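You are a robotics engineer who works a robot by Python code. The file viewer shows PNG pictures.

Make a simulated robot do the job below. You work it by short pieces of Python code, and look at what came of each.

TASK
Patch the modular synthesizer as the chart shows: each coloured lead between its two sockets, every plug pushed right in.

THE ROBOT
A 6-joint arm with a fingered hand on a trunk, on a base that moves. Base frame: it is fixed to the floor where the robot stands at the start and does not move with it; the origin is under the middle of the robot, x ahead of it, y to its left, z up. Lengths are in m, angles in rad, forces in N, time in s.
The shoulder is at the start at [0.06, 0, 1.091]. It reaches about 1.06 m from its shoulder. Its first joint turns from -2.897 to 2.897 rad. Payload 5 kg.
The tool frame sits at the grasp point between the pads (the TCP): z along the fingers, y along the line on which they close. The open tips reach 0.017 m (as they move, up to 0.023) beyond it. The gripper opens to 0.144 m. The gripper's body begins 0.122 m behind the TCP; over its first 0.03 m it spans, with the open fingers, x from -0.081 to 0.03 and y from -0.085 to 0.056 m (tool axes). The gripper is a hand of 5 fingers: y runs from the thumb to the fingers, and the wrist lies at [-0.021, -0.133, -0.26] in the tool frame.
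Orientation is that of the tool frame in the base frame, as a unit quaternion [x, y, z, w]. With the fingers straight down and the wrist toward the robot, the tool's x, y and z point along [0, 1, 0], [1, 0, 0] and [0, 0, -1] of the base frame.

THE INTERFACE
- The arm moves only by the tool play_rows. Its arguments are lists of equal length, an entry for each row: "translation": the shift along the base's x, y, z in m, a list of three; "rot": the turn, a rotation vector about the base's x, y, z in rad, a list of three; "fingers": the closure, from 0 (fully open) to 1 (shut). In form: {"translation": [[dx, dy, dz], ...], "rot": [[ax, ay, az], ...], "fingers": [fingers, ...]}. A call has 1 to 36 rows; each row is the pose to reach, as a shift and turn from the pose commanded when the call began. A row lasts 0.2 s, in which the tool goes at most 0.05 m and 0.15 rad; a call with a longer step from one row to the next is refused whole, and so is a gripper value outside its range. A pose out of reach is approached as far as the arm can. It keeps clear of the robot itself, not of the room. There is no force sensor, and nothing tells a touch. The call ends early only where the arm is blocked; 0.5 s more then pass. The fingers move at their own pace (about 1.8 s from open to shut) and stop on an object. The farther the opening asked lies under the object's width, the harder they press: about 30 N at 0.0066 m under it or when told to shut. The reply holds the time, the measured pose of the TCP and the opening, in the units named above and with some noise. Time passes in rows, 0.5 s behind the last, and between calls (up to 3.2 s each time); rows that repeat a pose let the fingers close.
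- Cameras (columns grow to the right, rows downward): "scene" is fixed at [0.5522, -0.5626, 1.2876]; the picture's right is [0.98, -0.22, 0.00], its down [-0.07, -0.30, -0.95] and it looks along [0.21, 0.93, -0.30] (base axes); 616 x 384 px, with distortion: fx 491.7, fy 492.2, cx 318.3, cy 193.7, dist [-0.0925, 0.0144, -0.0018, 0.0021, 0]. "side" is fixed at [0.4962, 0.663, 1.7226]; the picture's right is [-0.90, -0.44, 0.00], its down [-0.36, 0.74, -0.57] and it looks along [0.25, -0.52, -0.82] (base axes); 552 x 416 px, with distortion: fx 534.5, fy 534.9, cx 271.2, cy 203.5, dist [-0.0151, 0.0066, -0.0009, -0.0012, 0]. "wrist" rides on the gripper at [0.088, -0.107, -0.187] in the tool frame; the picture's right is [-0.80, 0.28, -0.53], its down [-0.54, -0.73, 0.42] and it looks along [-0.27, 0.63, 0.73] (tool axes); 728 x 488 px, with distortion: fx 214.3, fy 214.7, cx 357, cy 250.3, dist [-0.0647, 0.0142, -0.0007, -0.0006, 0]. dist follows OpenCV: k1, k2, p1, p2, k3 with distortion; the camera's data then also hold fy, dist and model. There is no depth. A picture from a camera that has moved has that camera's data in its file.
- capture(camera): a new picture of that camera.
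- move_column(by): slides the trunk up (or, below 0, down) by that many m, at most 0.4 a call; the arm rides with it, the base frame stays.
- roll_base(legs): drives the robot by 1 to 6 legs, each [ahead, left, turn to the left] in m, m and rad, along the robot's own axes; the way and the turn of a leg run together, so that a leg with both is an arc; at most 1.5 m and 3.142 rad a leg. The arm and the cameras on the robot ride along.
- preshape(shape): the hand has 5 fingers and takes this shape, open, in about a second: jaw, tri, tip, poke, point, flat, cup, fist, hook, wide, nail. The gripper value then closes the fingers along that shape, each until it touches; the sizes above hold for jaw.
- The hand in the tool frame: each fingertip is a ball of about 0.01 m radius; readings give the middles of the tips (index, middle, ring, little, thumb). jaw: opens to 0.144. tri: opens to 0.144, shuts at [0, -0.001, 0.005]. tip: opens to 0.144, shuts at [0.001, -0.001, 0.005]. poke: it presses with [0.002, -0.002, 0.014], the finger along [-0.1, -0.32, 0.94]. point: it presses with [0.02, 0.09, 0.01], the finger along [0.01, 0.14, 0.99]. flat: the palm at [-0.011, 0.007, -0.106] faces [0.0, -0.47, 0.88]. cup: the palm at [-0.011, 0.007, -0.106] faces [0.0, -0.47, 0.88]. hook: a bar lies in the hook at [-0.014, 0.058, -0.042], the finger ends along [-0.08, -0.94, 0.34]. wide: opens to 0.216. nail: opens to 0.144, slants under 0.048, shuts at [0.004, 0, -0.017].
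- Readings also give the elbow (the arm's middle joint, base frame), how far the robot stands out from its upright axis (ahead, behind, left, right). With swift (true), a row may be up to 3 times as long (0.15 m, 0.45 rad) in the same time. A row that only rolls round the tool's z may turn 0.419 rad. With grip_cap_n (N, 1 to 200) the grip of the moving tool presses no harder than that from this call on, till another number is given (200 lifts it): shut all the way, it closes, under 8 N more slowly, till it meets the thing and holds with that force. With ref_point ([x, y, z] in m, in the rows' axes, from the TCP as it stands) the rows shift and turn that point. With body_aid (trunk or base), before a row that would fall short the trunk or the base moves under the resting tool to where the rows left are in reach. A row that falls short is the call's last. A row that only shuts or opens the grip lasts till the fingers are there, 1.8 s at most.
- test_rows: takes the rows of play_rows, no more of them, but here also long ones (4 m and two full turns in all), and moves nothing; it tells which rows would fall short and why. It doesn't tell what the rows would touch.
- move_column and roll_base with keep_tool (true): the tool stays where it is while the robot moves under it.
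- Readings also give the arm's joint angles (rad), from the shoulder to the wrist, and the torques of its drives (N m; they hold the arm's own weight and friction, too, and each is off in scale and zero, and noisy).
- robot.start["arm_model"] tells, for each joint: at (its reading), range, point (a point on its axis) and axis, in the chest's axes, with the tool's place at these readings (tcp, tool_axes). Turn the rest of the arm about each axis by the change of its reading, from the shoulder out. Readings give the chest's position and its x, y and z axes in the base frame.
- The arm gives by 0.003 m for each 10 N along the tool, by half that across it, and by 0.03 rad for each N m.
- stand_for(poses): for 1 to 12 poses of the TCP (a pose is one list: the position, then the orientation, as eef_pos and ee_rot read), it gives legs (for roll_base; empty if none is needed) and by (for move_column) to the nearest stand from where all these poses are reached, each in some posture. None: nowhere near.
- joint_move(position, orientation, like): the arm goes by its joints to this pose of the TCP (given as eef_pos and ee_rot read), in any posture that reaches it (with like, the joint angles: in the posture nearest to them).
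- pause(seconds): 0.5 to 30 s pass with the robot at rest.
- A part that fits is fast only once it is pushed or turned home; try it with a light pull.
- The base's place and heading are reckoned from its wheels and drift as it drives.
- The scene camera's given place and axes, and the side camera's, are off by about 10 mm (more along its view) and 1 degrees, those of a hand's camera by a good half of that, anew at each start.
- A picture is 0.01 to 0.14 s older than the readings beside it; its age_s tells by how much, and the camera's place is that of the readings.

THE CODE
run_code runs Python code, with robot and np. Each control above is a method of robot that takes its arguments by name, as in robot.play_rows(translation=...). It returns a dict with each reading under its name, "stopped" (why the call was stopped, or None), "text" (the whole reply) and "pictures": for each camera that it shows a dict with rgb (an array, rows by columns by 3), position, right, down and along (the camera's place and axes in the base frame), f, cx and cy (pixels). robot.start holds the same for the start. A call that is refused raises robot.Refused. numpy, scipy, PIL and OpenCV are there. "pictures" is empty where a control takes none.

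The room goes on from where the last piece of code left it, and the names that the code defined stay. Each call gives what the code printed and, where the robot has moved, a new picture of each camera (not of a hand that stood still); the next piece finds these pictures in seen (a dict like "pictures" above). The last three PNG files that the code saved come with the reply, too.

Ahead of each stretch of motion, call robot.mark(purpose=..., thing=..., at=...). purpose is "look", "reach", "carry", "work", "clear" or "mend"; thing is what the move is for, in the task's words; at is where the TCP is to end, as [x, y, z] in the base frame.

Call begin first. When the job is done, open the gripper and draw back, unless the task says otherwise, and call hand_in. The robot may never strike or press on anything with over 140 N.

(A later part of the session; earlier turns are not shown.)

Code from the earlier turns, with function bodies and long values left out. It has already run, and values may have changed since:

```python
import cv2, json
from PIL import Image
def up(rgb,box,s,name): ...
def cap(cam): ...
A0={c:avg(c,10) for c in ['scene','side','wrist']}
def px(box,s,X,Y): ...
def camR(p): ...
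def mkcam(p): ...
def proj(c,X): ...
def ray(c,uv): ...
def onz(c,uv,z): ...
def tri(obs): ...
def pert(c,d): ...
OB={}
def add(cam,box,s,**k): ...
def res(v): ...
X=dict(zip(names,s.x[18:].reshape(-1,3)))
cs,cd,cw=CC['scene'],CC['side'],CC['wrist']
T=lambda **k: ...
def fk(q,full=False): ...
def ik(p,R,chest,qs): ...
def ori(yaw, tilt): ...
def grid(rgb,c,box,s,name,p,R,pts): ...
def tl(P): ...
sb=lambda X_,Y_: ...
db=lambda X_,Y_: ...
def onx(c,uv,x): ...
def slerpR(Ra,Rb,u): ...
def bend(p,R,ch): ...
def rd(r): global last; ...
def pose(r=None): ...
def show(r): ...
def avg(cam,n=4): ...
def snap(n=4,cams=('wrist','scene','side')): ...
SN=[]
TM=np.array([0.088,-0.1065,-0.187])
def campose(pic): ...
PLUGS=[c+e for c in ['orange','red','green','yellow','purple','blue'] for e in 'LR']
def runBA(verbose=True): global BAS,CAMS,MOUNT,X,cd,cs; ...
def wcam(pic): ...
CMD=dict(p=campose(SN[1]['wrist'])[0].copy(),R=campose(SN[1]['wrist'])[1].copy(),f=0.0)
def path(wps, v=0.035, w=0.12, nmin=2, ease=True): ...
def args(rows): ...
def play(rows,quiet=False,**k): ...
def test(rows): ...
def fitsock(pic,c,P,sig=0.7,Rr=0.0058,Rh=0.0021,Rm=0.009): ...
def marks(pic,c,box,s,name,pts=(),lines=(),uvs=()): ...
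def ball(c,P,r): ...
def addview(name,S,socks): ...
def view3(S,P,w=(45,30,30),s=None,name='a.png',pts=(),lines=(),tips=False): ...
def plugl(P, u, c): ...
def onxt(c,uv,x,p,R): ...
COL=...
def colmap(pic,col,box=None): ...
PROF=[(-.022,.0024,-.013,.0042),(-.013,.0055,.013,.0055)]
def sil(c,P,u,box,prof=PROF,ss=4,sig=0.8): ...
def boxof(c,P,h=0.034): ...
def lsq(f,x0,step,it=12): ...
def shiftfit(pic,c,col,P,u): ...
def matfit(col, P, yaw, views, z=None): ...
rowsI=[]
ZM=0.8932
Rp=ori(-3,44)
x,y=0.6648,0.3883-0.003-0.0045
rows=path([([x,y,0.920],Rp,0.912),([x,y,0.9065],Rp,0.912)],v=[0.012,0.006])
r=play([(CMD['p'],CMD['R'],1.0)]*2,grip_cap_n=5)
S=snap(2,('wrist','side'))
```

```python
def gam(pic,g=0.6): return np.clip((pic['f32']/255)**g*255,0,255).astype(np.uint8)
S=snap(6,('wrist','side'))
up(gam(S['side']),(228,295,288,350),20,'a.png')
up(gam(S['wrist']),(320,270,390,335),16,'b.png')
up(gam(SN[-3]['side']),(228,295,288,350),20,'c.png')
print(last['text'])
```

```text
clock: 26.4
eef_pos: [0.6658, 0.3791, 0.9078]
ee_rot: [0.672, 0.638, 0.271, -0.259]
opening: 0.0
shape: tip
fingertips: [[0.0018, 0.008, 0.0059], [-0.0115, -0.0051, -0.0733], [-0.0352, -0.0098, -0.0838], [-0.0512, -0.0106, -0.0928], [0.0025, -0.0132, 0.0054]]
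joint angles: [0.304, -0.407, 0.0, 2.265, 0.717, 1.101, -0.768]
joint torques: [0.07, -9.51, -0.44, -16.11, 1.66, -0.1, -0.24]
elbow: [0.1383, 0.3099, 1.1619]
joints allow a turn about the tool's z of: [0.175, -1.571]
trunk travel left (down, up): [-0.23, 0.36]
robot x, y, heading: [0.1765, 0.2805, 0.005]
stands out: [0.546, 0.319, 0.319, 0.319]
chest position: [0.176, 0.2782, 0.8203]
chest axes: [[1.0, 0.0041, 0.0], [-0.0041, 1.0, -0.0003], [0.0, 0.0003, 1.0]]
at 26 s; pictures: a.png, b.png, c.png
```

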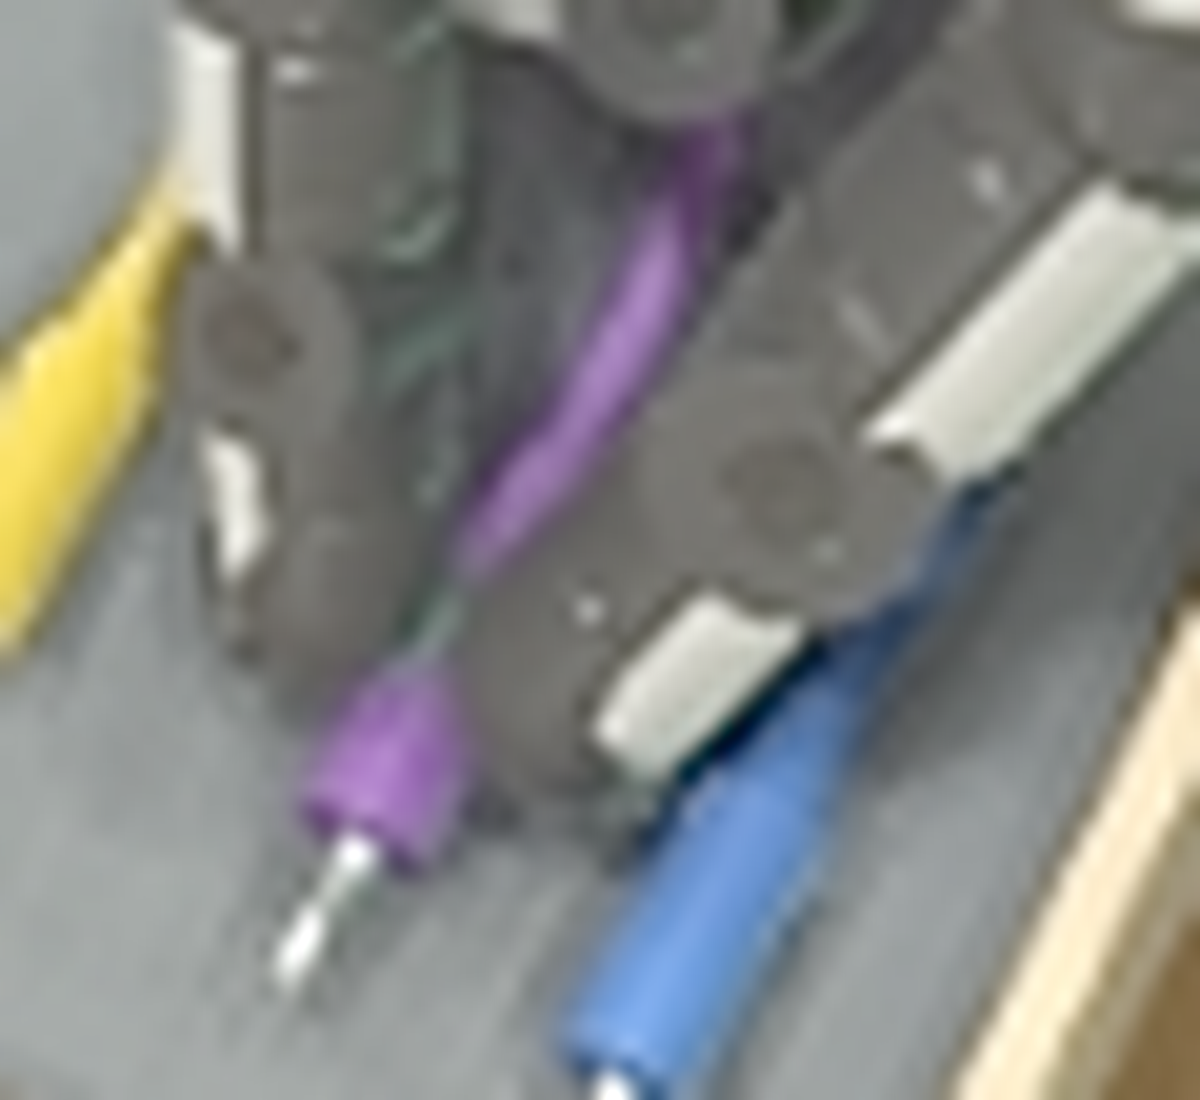

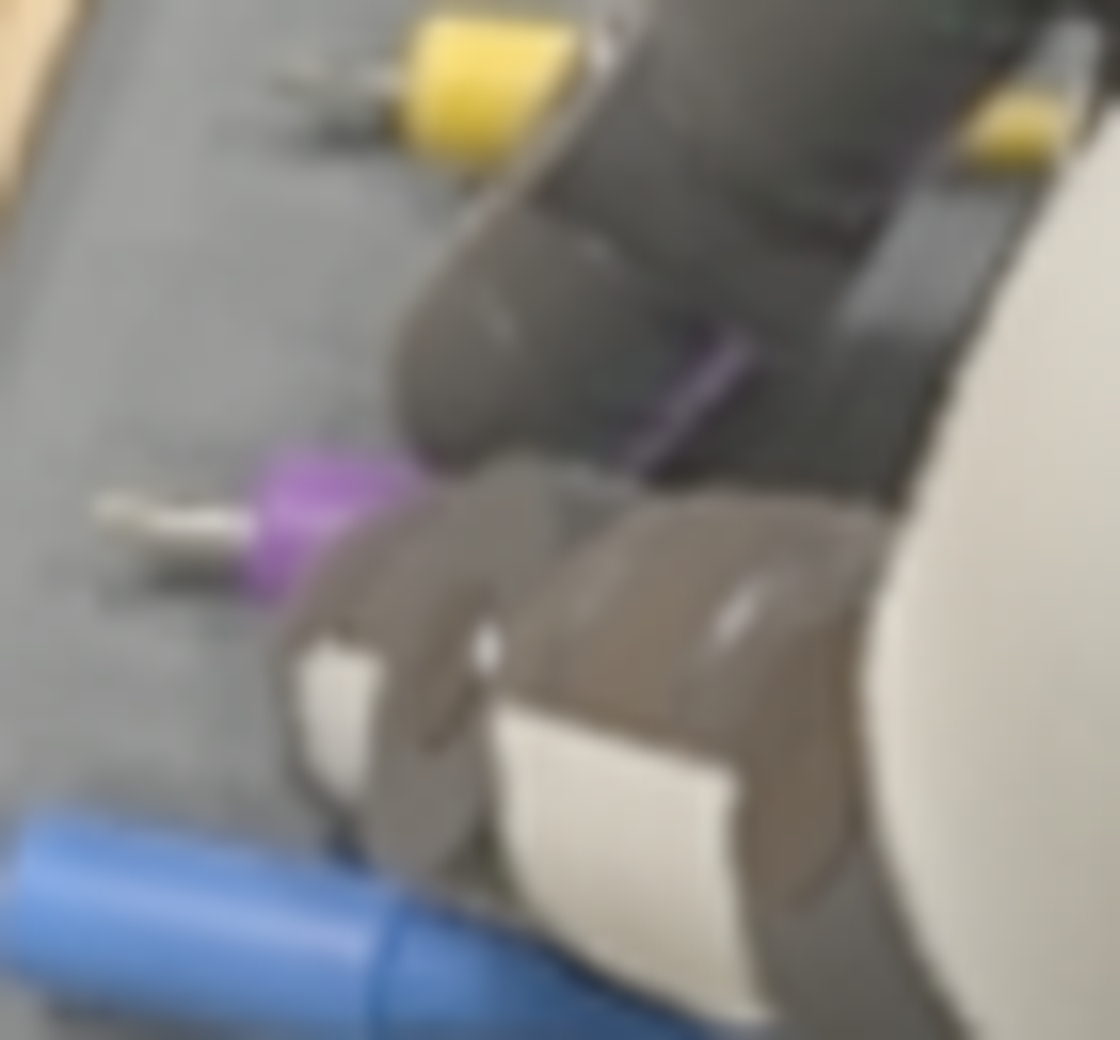

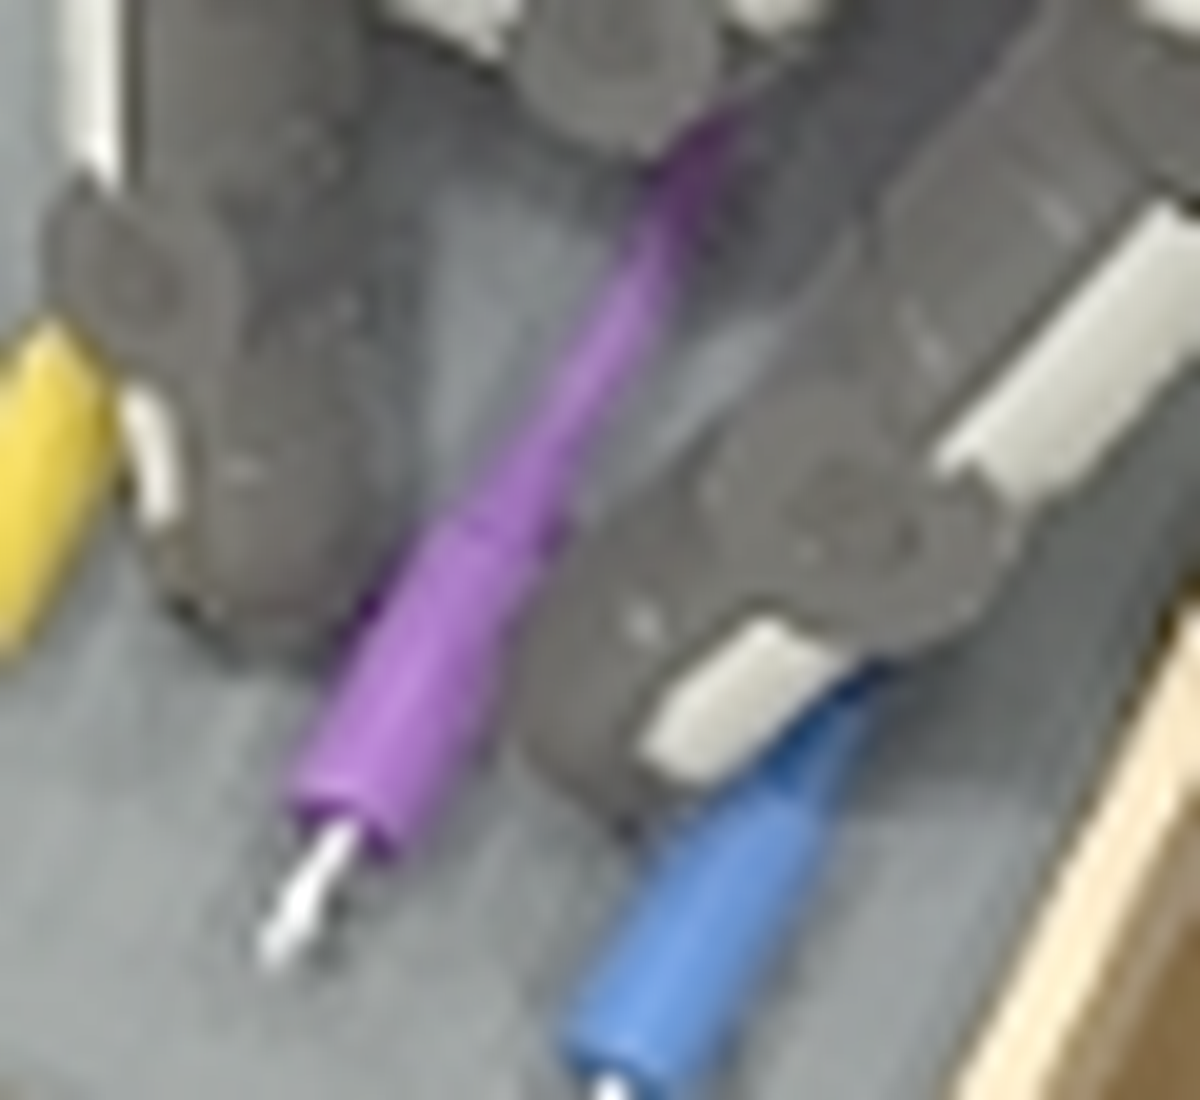

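```python
rows=[(CMD['p']+[0,-0.001*k,0.006*k],CMD['R'],1.0) for k in (0.5,1.5,2.5,3.5,4)]
r=play(rows); print(r['joint torques'])
S=snap(3,('wrist','side')); view3(S,pose()[0],name='a.png')
```

```text
t 27.9 rows 5 pos [0.6658 0.3757 0.9307] err mm [ 1.  -1.1  0.2] rot err [0.    0.003 0.   ] open 0.0 idx [0.0018 0.0047 0.0065] thumb [-0.0002 -0.0078  0.0043] q [0.316, -0.417, 0.0, 2.218, 0.668, 1.148, -0.73] chest [0.1762, 0.2782, 0.8203]
[-0.1, -9.72, -0.59, -18.11, 2.3, 0.35, 0.03]
at 28 s; pictures: scene, wrist, side, a.png
```

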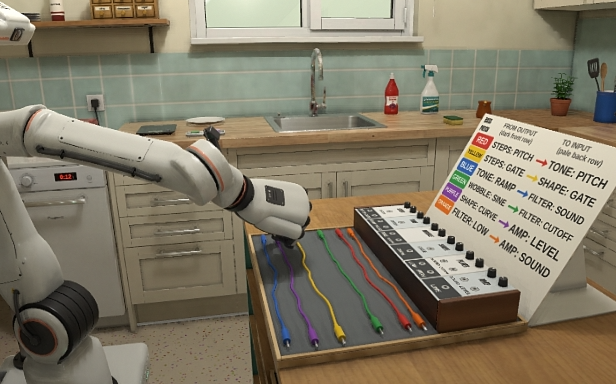

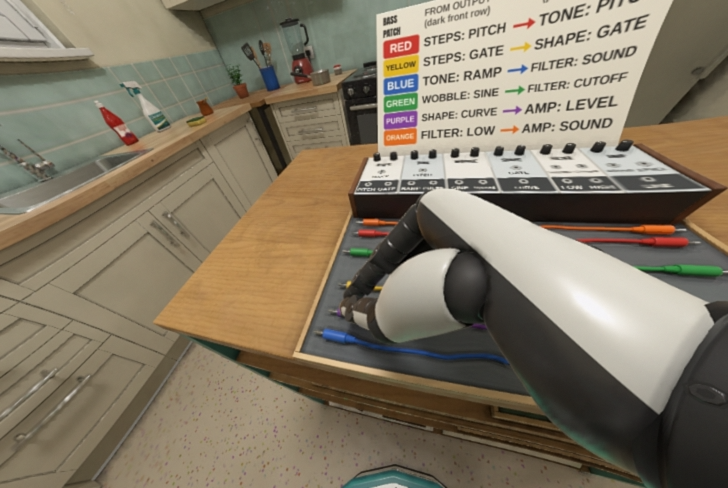

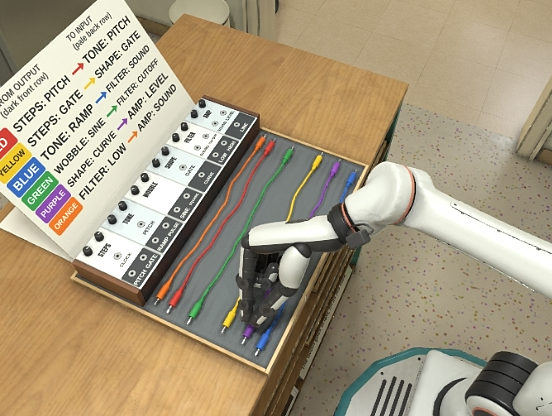

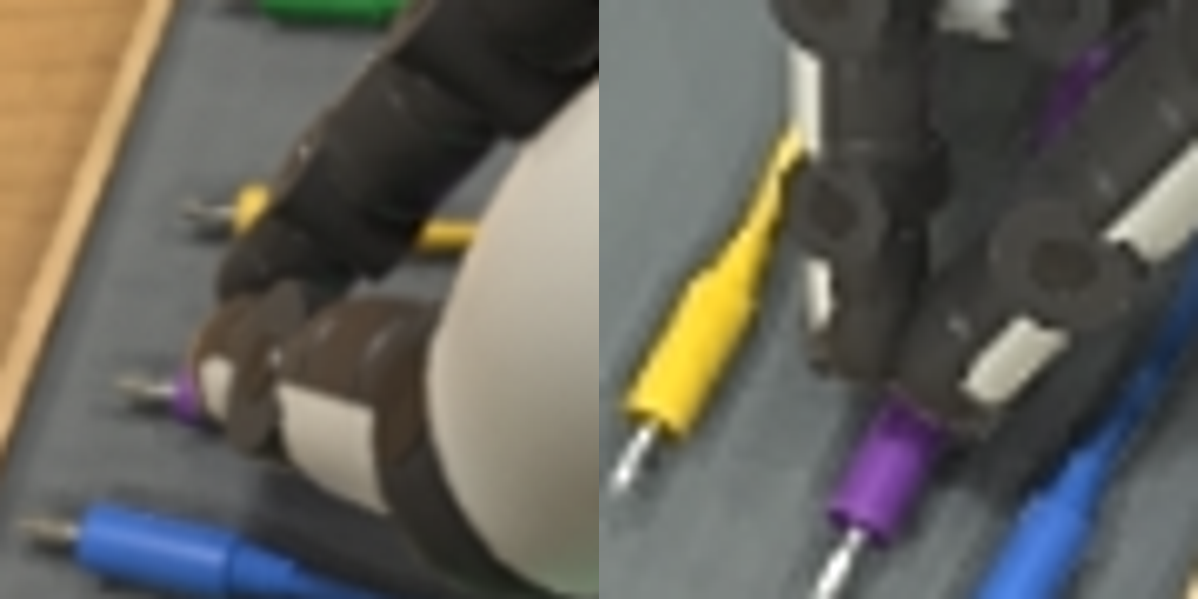

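```python
print(matfit('green',X['greenL'],90,[(SN[-1]['side'],cd),(SN[6]['side'],cd)]),X['greenL'],X['redL'])
GN=np.array([0.0037,-0.0004,-0.0169])   # middle between the tips, nail shape
robot.mark(purpose='reach',thing='green lead, left plug',at=X['greenL'].round(3).tolist())
r=rd(robot.preshape(shape='nail')); CMD['f']=0.0
Rp=ori(0.5,30)
B=np.array([X['greenL'][0]-0.001,X['greenL'][1]-0.003,ZM+0.0114])
rows=path([(B-Rp@GN+[0,0,0.055],Rp,0.6),(B-Rp@GN+[0,0,0.025],Rp,0.875)],v=0.02)
rows=rows+[rows[-1]]
r=play(rows); print(r['joint torques'])
S=snap(3); print(campose(S['wrist'])[0]); view3(S,X['greenL']+[0,0,0.01],name='a.png',tips=True)
```

```text
(array([0.7579, 0.3982, 0.8984]), np.float64(90.41566879225633), np.float64(0.06725229635563278)) [0.758  0.3979 0.8984] [0.7985 0.3947 0.8986]
t 32.3 rows 11 pos [0.7576 0.398  0.9141] err mm [ 0.3 -2.1  1. ] rot err [ 0.003  0.001 -0.003] open 0.0195 idx [ 0.0034  0.0186 -0.0159] thumb [ 0.0034 -0.022  -0.0181] q [0.084, -0.162, 0.0, 1.944, 0.435, 0.934, -0.497] chest [0.1765, 0.2783, 0.8203]
[0.12, -16.94, -0.38, -18.46, 1.58, -0.87, 0.09]
[0.758  0.3994 0.9142]
at 32 s; pictures: scene, wrist, side, a.png
```

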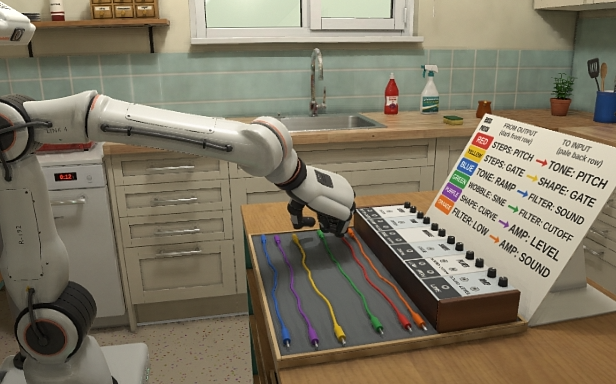

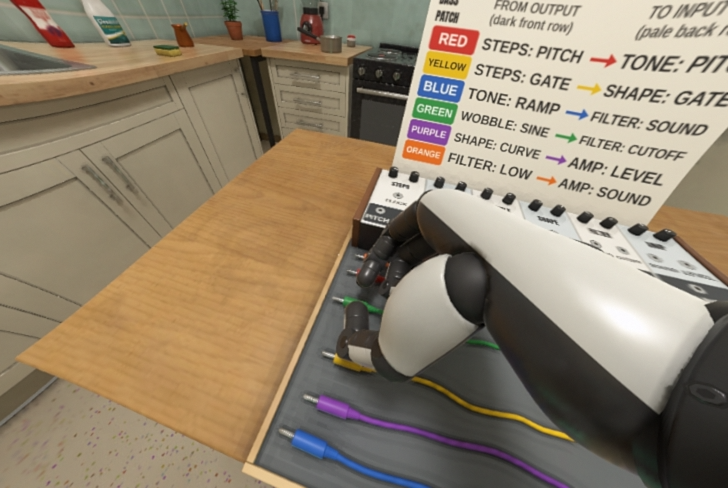

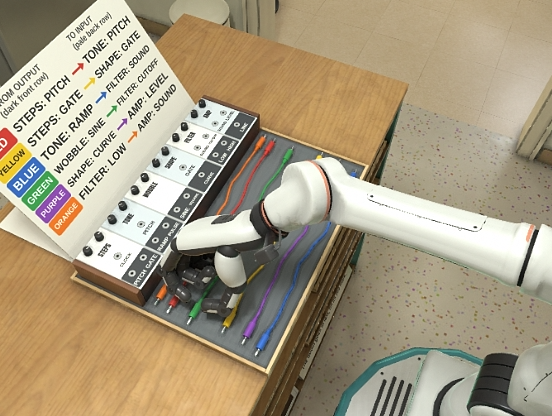

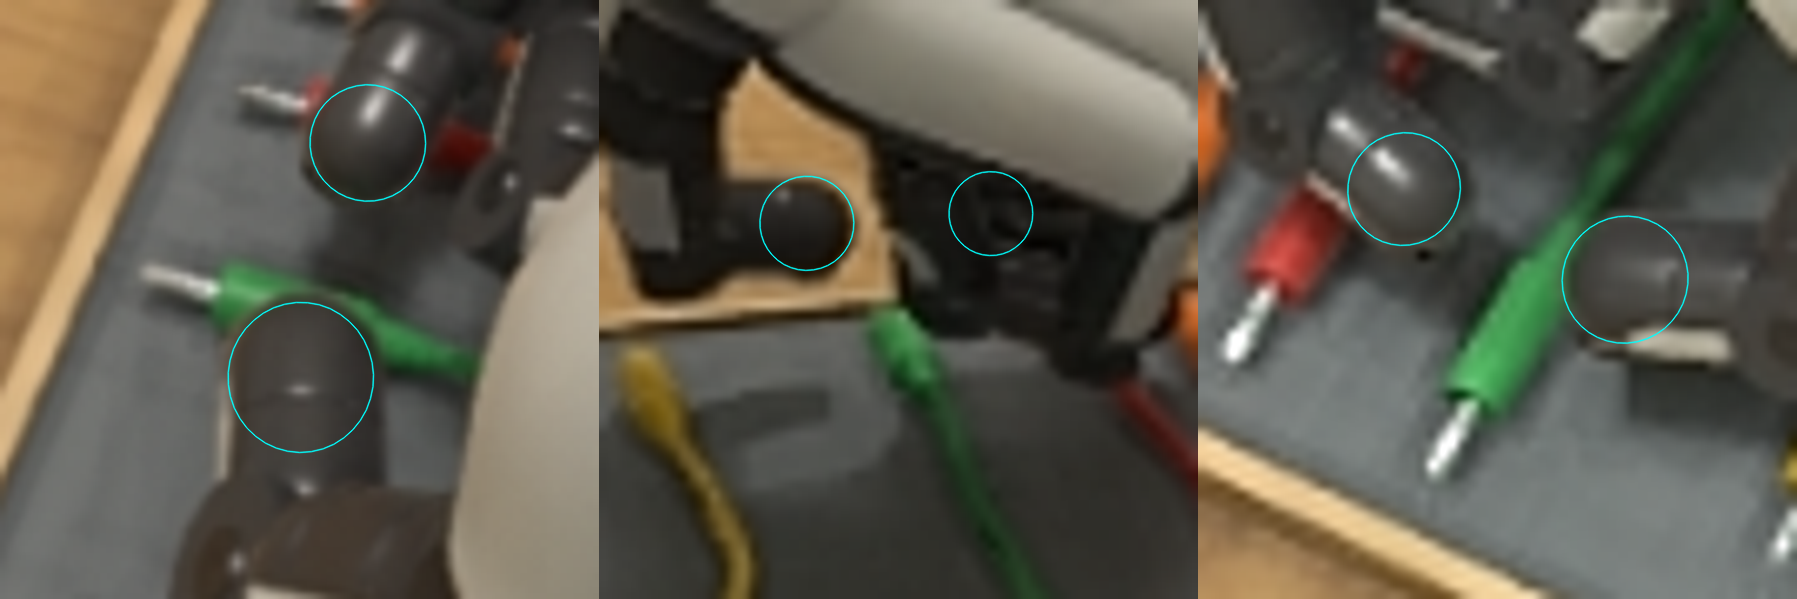

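```python
rows=path([(B-Rp@GN+[0,0.001,-0.003],Rp,0.875)],v=0.008)
r=play(rows); print(r['joint torques'])
S=snap(2,('wrist','side')); print(campose(S['wrist'])[0]); view3(S,X['greenL'],name='a.png')
r=play([(CMD['p'],CMD['R'],1.0)],grip_cap_n=5); print(r['joint torques'])
S=snap(2,('wrist','side')); print(campose(S['wrist'])[0]); view3(S,X['greenL'],name='b.png')
robot.mark(purpose='carry',thing='green lead, first plug to FILTER: CUTOFF',at=(X['iCUTOFF']+[0,0,0.02]).round(3).tolist())
rows=[(CMD['p']+[0,-0.001*k,0.008*k],CMD['R'],1.0) for k in (0.7,1.7,2.7,3.7)]
r=play(rows); print(r['joint torques'])
S=snap(3); view3(S,pose()[0]+[0,0,0.005],name='c.png')
```

```text
t 33.9 rows 6 pos [0.7576 0.398  0.8919] err mm [ 0.3 -3.1  6.8] rot err [-0.    -0.005 -0.001] open 0.0189 idx [ 0.0034  0.0186 -0.0159] thumb [ 0.0029 -0.0203 -0.0187] q [0.084, -0.154, 0.0, 1.991, 0.492, 0.878, -0.541] chest [0.1761, 0.2782, 0.8206]
[0.68, -10.8, -0.55, -11.6, -0.59, -0.6, -0.35]
[0.7582 0.3981 0.8919]
t 35.4 rows 1 pos [0.7585 0.3978 0.8908] err mm [ 1.2 -3.3  5.7] rot err [ 0.    -0.01  -0.003] open 0.0045 idx [ 0.0054  0.0112 -0.0166] thumb [ 0.0033 -0.0161 -0.0169] q [0.084, -0.159, 0.0, 1.998, 0.499, 0.867, -0.543] chest [0.176, 0.2781, 0.8204]
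[0.1, -11.43, -0.45, -12.53, 0.28, -0.49, -0.18]
[0.7577 0.3982 0.8906]
t 36.8 rows 4 pos [0.7583 0.3972 0.9141] err mm [ 1.  -0.2 -0.6] rot err [ 0.001 -0.    -0.003] open 0.0031 idx [ 0.0041  0.0118 -0.0156] thumb [ 0.0023 -0.0138 -0.0177] q [0.087, -0.164, 0.0, 1.943, 0.433, 0.939, -0.501] chest [0.1765, 0.2783, 0.8203]
[-0.01, -17.31, -0.58, -18.52, 1.57, -0.77, 0.06]
at 37 s; pictures: scene, wrist, side, a.png, b.png, c.png
```

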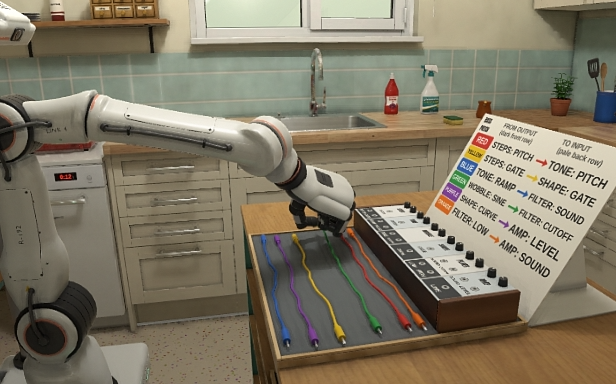

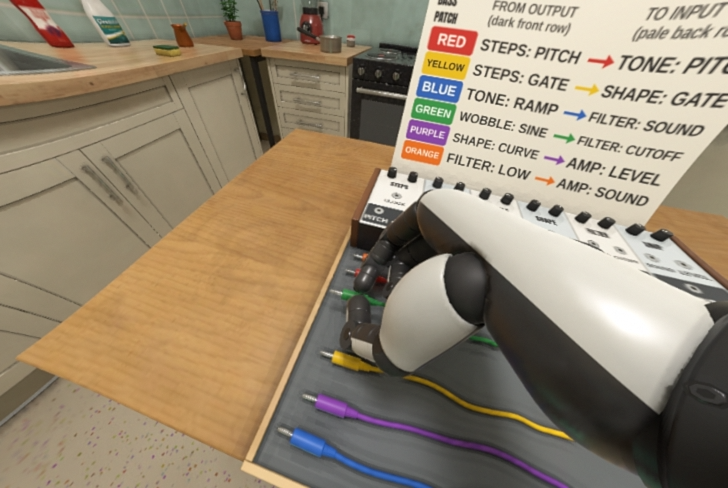

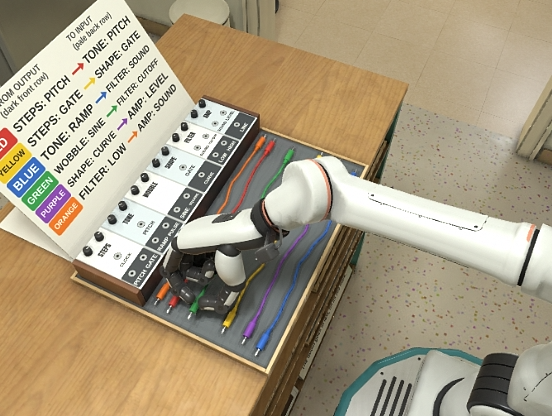

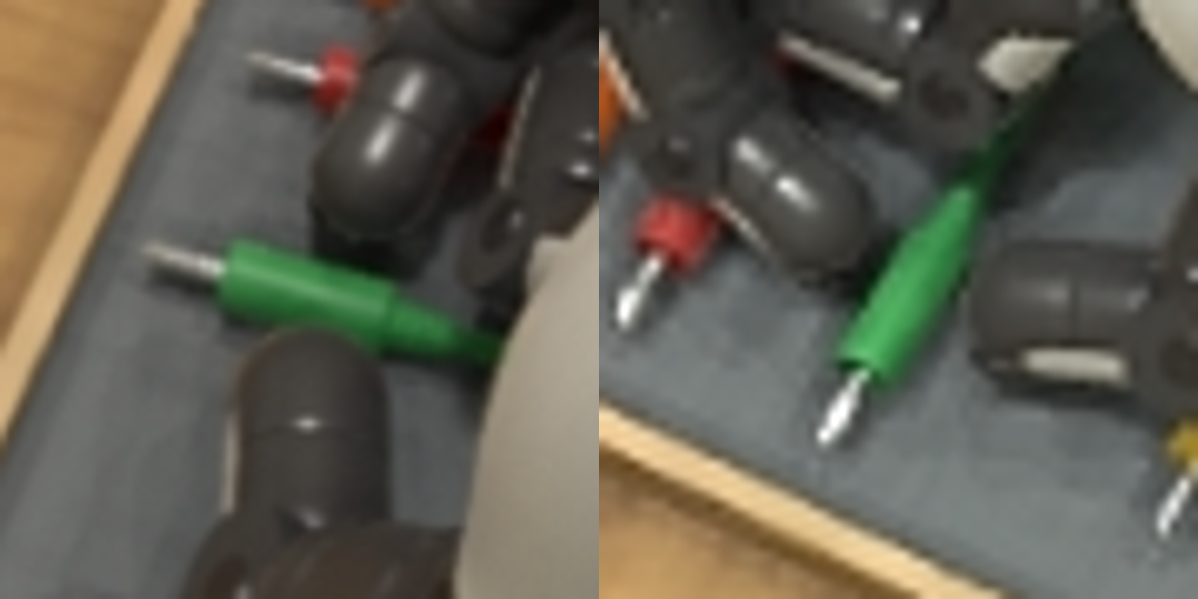

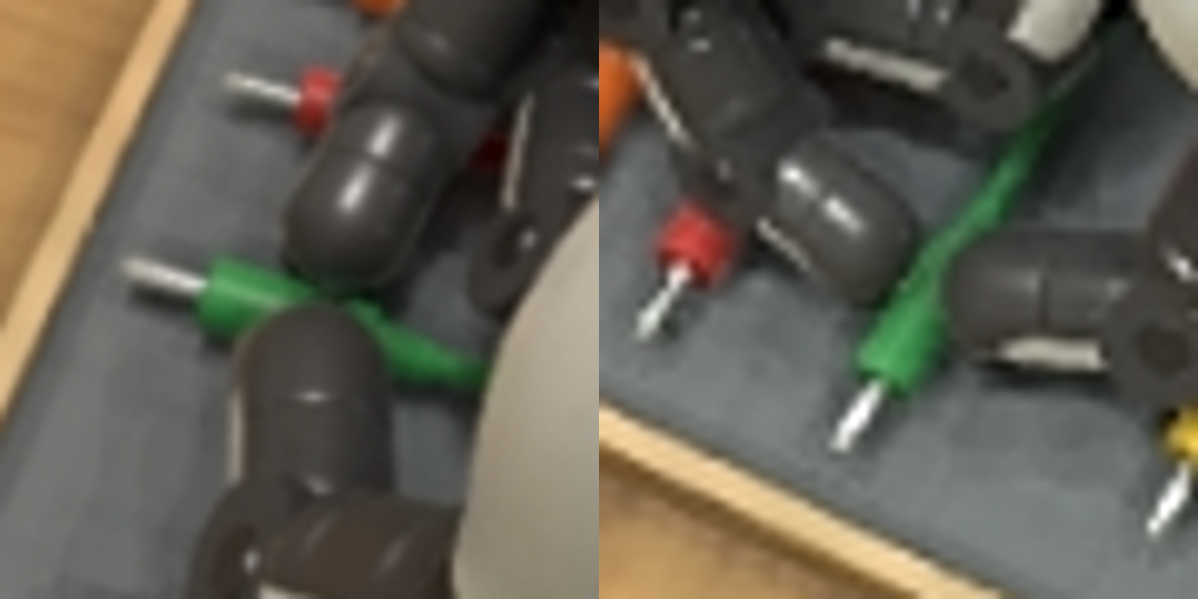

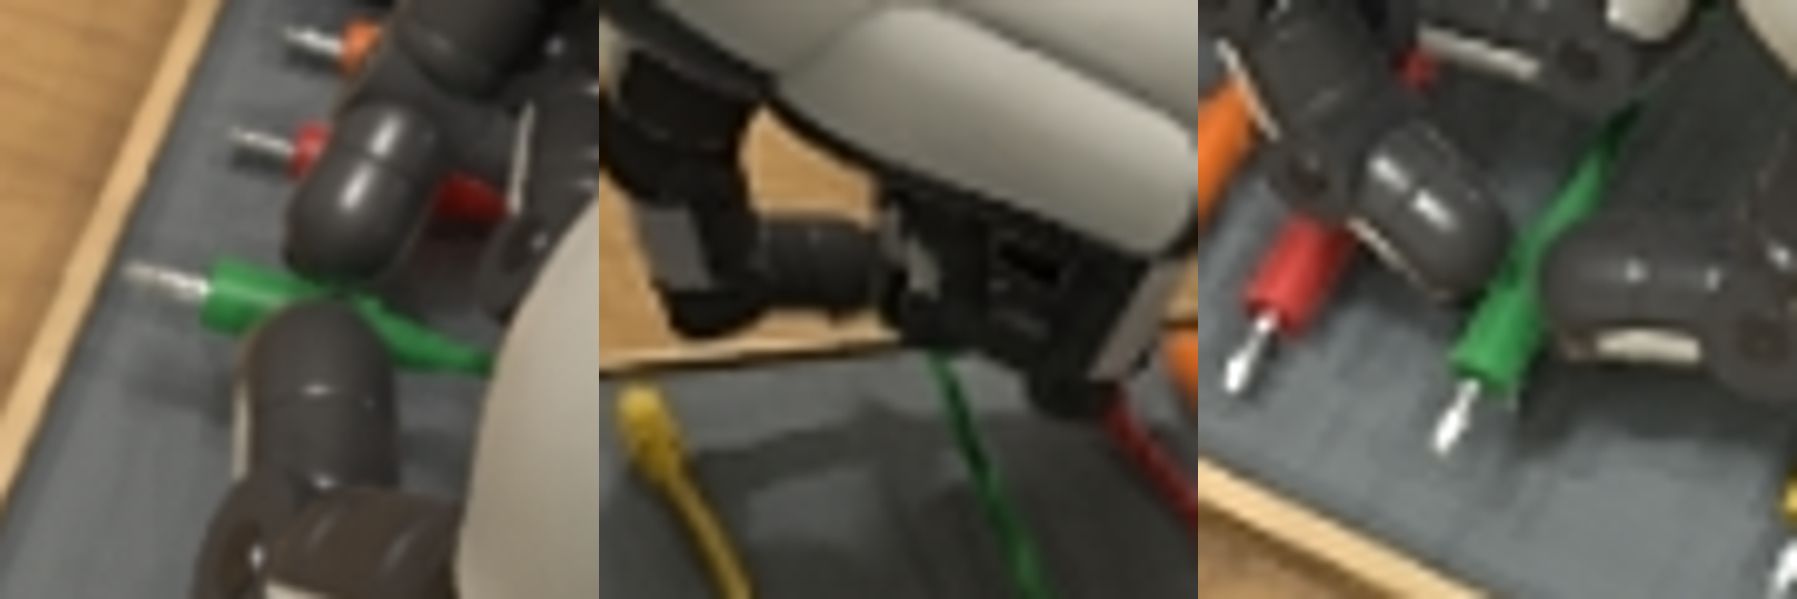

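```python
def hand(ftp):
    # capsules (a,b,r) in the tool frame, nail shape
    i=np.array(ftp[0]); t=np.array(ftp[4])
    iD=i+[0.003,0.022,-0.0066]; iP=iD+[0.004,0.020,-0.029]; iM=np.array([0.012,0.044,-0.108])
    tI=t+[0.0,-0.033,-0.0105]; tM=tI+[0.003,-0.008,-0.047]; tB=np.array([-0.002,-0.042,-0.126])
    mD=np.array([-0.014,0.004,-0.046]); mP=np.array([-0.015,0.045,-0.046]); mM=np.array([-0.013,0.05,-0.115])
    rD=np.array([-0.037,0.0,-0.057]); rP=np.array([-0.039,0.036,-0.05]); rM=np.array([-0.04,0.0425,-0.1175])
    lD=np.array([-0.054,0.0,-0.068]); lP=np.array([-0.06,0.025,-0.064]); lM=np.array([-0.065,0.03,-0.117])
    return dict(i3=(i,iD,.009),i2=(iD,iP,.0095),i1=(iP,iM,.0105),t3=(t,tI,.0102),tj=(tI,tI,.012),t2=(tI,tM,.0115),t1=(tM*.7+tB*.3,tB,.02),
      m3=(np.array(ftp[1]),mD,.009),m2=(mD,mP,.0095),m1=(mP,mM,.0105),r3=(np.array(ftp[2]),rD,.009),r2=(rD,rP,.0095),r1=(rP,rM,.01),l3=(np.array(ftp[3]),lD,.009),l2=(lD,lP,.009),l1=(lP,lM,.01),
      palmA=(np.array([0.012,0.035,-0.115]),np.array([0.008,-0.06,-0.17]),.02),palmB=(np.array([-0.062,0.022,-0.12]),np.array([-0.05,-0.06,-0.17]),.02),
      wrist=(np.array([-0.021,-0.08,-0.19]),np.array([-0.021,-0.133,-0.26]),.052),cam=(TM,TM+[0.007,-0.016,-0.018],.02))
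def occl(c,p,R,ftp,box,grow=0.0008,keys=('i3','i2','t3','tj','t2','t1','i1','m3','m2','r2','r3','l2','l3')):
    H,W=box[3]-box[1],box[2]-box[0]; ss=4; im=np.zeros((H*ss,W*ss),np.uint8); h=hand(ftp)
    for k in keys:
        a,b,r_=h[k]; q=(proj(c,np.r_[ball(c,p+R@a,r_+grow),ball(c,p+R@b,r_+grow)])+0.5-np.array(box[:2]))*ss-0.5
        cv2.fillConvexPoly(im,np.round(cv2.convexHull(q.astype(np.float32))[:,0]*16).astype(np.int32),255,cv2.LINE_8,4)
    return im.reshape(H,ss,W,ss).mean((1,3))/255
def handl(c,p,R,ftp,keys=None):
    L=[]
    for k,(a,b,r_) in hand(ftp).items():
        if k in('wrist','cam') or (keys and k not in keys): continue
        P=np.r_[ball(c,p+R@a,r_),ball(c,p+R@b,r_)]; idx=cv2.convexHull(proj(c,P).astype(np.float32),returnPoints=False)[:,0]; L.append(P[np.r_[idx,idx[0]]])
    return L
S=SN[-1]; p,R=campose(S['wrist']); cW=wcam(S['wrist'])
marks(S['wrist'],cW,(320,240,440,380),7,'a.png',lines=handl(cW,p,R,S['ft']))
marks(S['side'],cd,(150,230,270,340),9,'b.png',lines=handl(cd,p,R,S['ft']))
a=marks(S['wrist'],cW,(325,275,390,315),14,None); b=marks(S['side'],cd,(180,280,220,325),14,None)
Image.fromarray(np.concatenate([a,b[:560]],1)).save('c.png')
```

```text
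at 37 s; pictures: a.png, b.png, c.png
```

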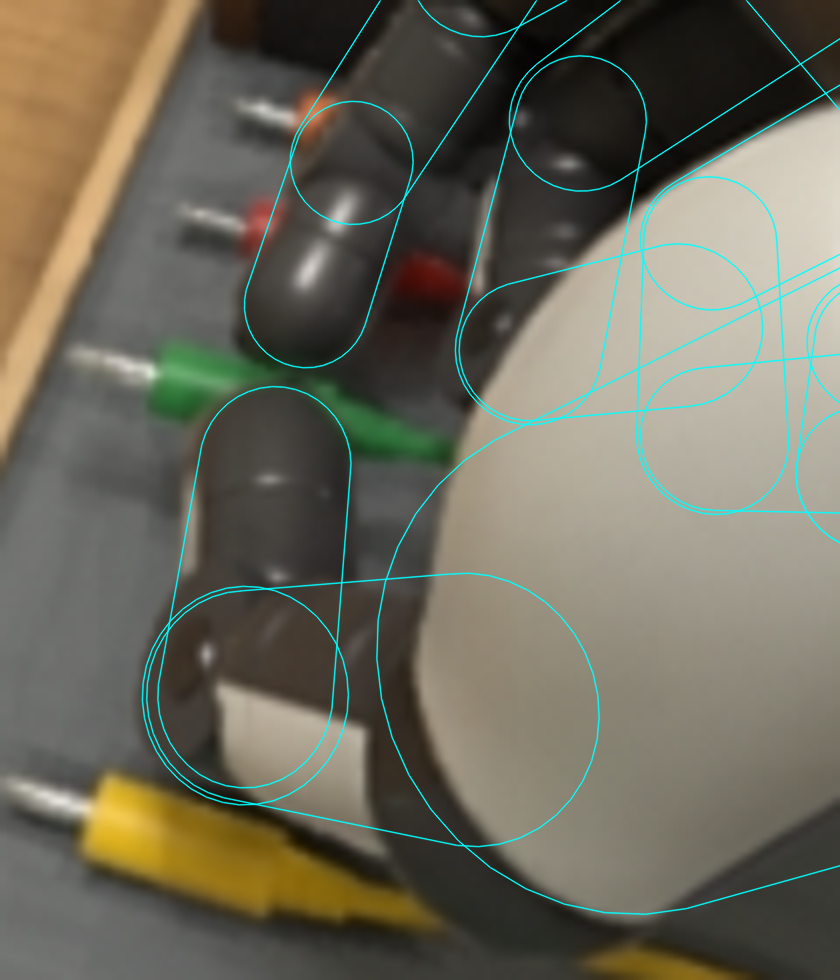

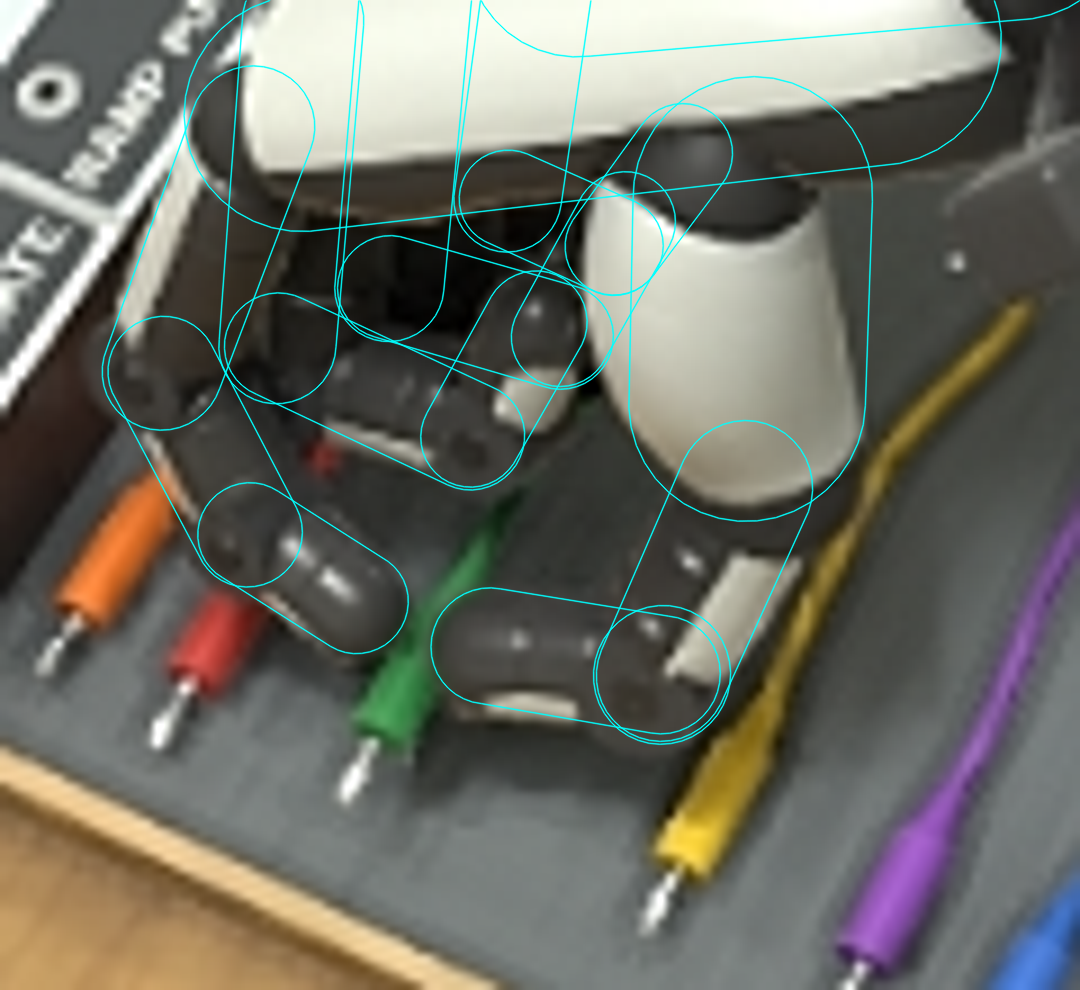

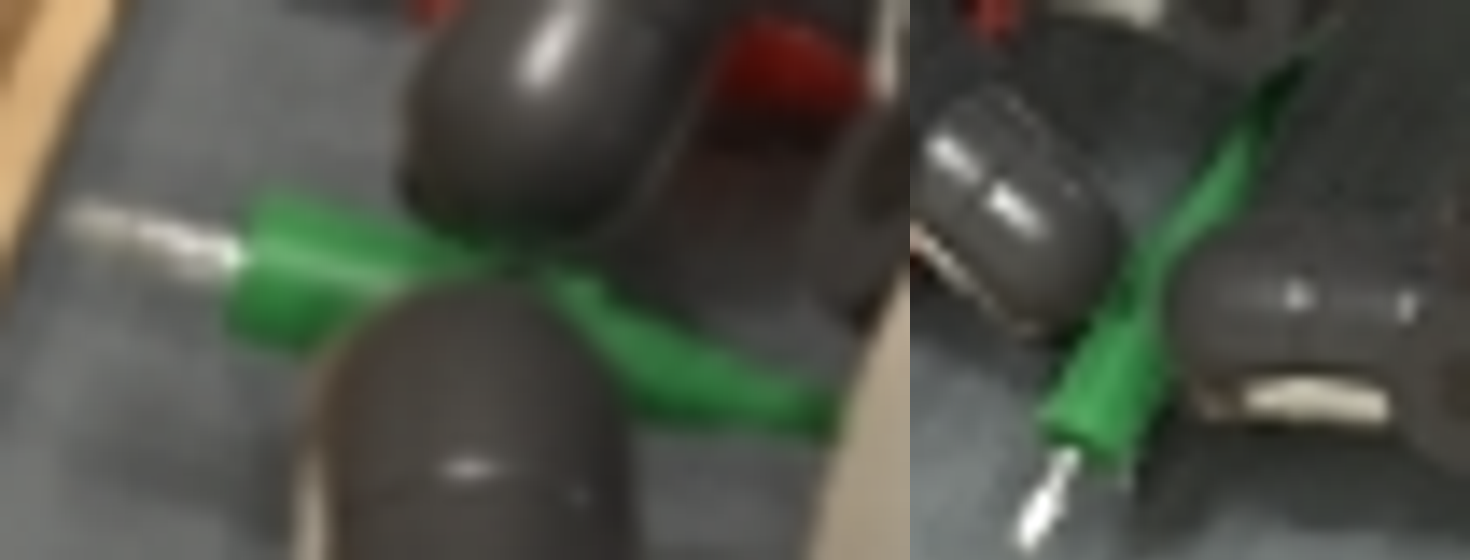

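```python
def camof(S,cam): return wcam(S['wrist']) if cam=='wrist' else (cs if cam=='scene' else cd)
def inhand(S,col,picks=(),cams=('wrist',),init=None,prior=None,wsil=1.0,verbose=True):
    # returns body centre and pin direction in the tool frame
    p,R=campose(S['wrist']); P0,u0=init
    def un(x): return x[:3],np.array([np.cos(x[3])*np.cos(x[4]),np.sin(x[4]),np.sin(x[3])*np.cos(x[4])])
    x=np.r_[P0,np.arctan2(u0[2],u0[0]),np.arcsin(u0[1])]; xi=x.copy()
    for rep in range(2):
        P,u=un(x); D=[]
        for cam in cams:
            c=camof(S,cam); b=boxof(c,p+R@P); m=colmap(S[cam],col,b)
            w=(sil(c,p+R@P,R@u,b,[(-.020,.0085,.017,.0085)])>0.3)&(occl(c,p,R,S['ft'],b,0.0015)<0.05)
            if w.sum()>10: D.append((c,b,m,w))
        def f(x):
            P,u=un(x); o=[]
            for c,b,m,w in D:
                s=sil(c,p+R@P,R@u,b)[w]; g=np.clip((s@m[w])/(s@s+1e-6),0.5,1.2); o.append((s*g-m[w])/0.35*wsil)
            for cam,s_,uv,sg in picks: o.append((proj(camof(S,cam),p+R@(P+u*s_))-uv)/sg)
            o.append((x-xi)/(prior if prior is not None else np.array([.005,.002,.005,.5,.2])))
            return np.concatenate(o)
        x,r_=lsq(f,x,[.0003,.0003,.0003,.02,.02])
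    P,u=un(x)
    if verbose: print('centre',(P*1e3).round(1),'a',np.degrees(x[3]).round(1),'b',np.degrees(x[4]).round(1),'tip',((P+u*.027)*1e3).round(1),'pick res',[(proj(camof(S,cam),p+R@(P+u*s_))-uv).round(1).tolist() for cam,s_,uv,sg in picks])
    return P,u
def viewh(S,H,name='a.png',w=(36,22,22),pts=(),draw=True,cams=('wrist','scene','side'),ctr=None):
    p,R=campose(S['wrist']); P,u=p+R@H[0],R@H[1]; ims=[]
    for cam,h in zip(('wrist','scene','side'),w):
        if cam not in S or cam not in cams: continue
        c=camof(S,cam); q=np.round(proj(c,P+u*0.008 if ctr is None else ctr)).astype(int); b=(q[0]-h,q[1]-h,q[0]+h,q[1]+h)
        ims.append(marks(S[cam],c,b,300/h,None,pts=pts,lines=plugl(P,u,c) if draw else ())[:599,:599]); BOX[cam]=(b,300/h,600*(len(ims)-1)-(len(ims)-1))
    Image.fromarray(np.concatenate(ims,1)).save(name)
BOX={}
def pk(cam,X_,Y_):
    b,s,o=BOX[cam]; return px(b,s,X_-o,Y_)
picks=[('wrist',.027,px((325,275),14,62,211),.4),('side',.027,px((180,280),14,112,548),.4),('wrist',.013,px((325,275),14,247,264),.5),('side',.013,px((180,280),14,165,440),.6)]
ini=(np.array([0.002,-0.001,-0.007]),np.array([np.cos(.52),0,np.sin(.52)]))
H=inhand(S,'green',picks,cams=(),init=ini)
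H=inhand(S,'green',(),cams=('wrist','side'),init=ini)
H=inhand(S,'green',picks,cams=('wrist','side'),init=ini)
H0=inhand(SN[-2],'green',(),cams=('wrist','side'),init=ini)
viewh(S,H)
```

```text
centre [ 4.  -1.2 -5.7] a 26.8 b -3.2 tip [28.1 -2.7  6.5] pick res [[0.0, 0.1], [-0.1, -0.1], [-0.0, -0.1], [0.2, 0.2]]
centre [ 4.  -1.8 -6.9] a 31.2 b -1.5 tip [27.1 -2.5  7. ] pick res []
centre [ 4.3 -1.7 -6.8] a 28.9 b -2.5 tip [27.9 -2.8  6.3] pick res [[0.2, 0.2], [0.1, -0.2], [0.2, -0.0], [0.5, -0.0]]
centre [ 5.8 -4.  -9.6] a 31.0 b 2.2 tip [29.  -2.9  4.3] pick res []
at 37 s; pictures: a.png
```

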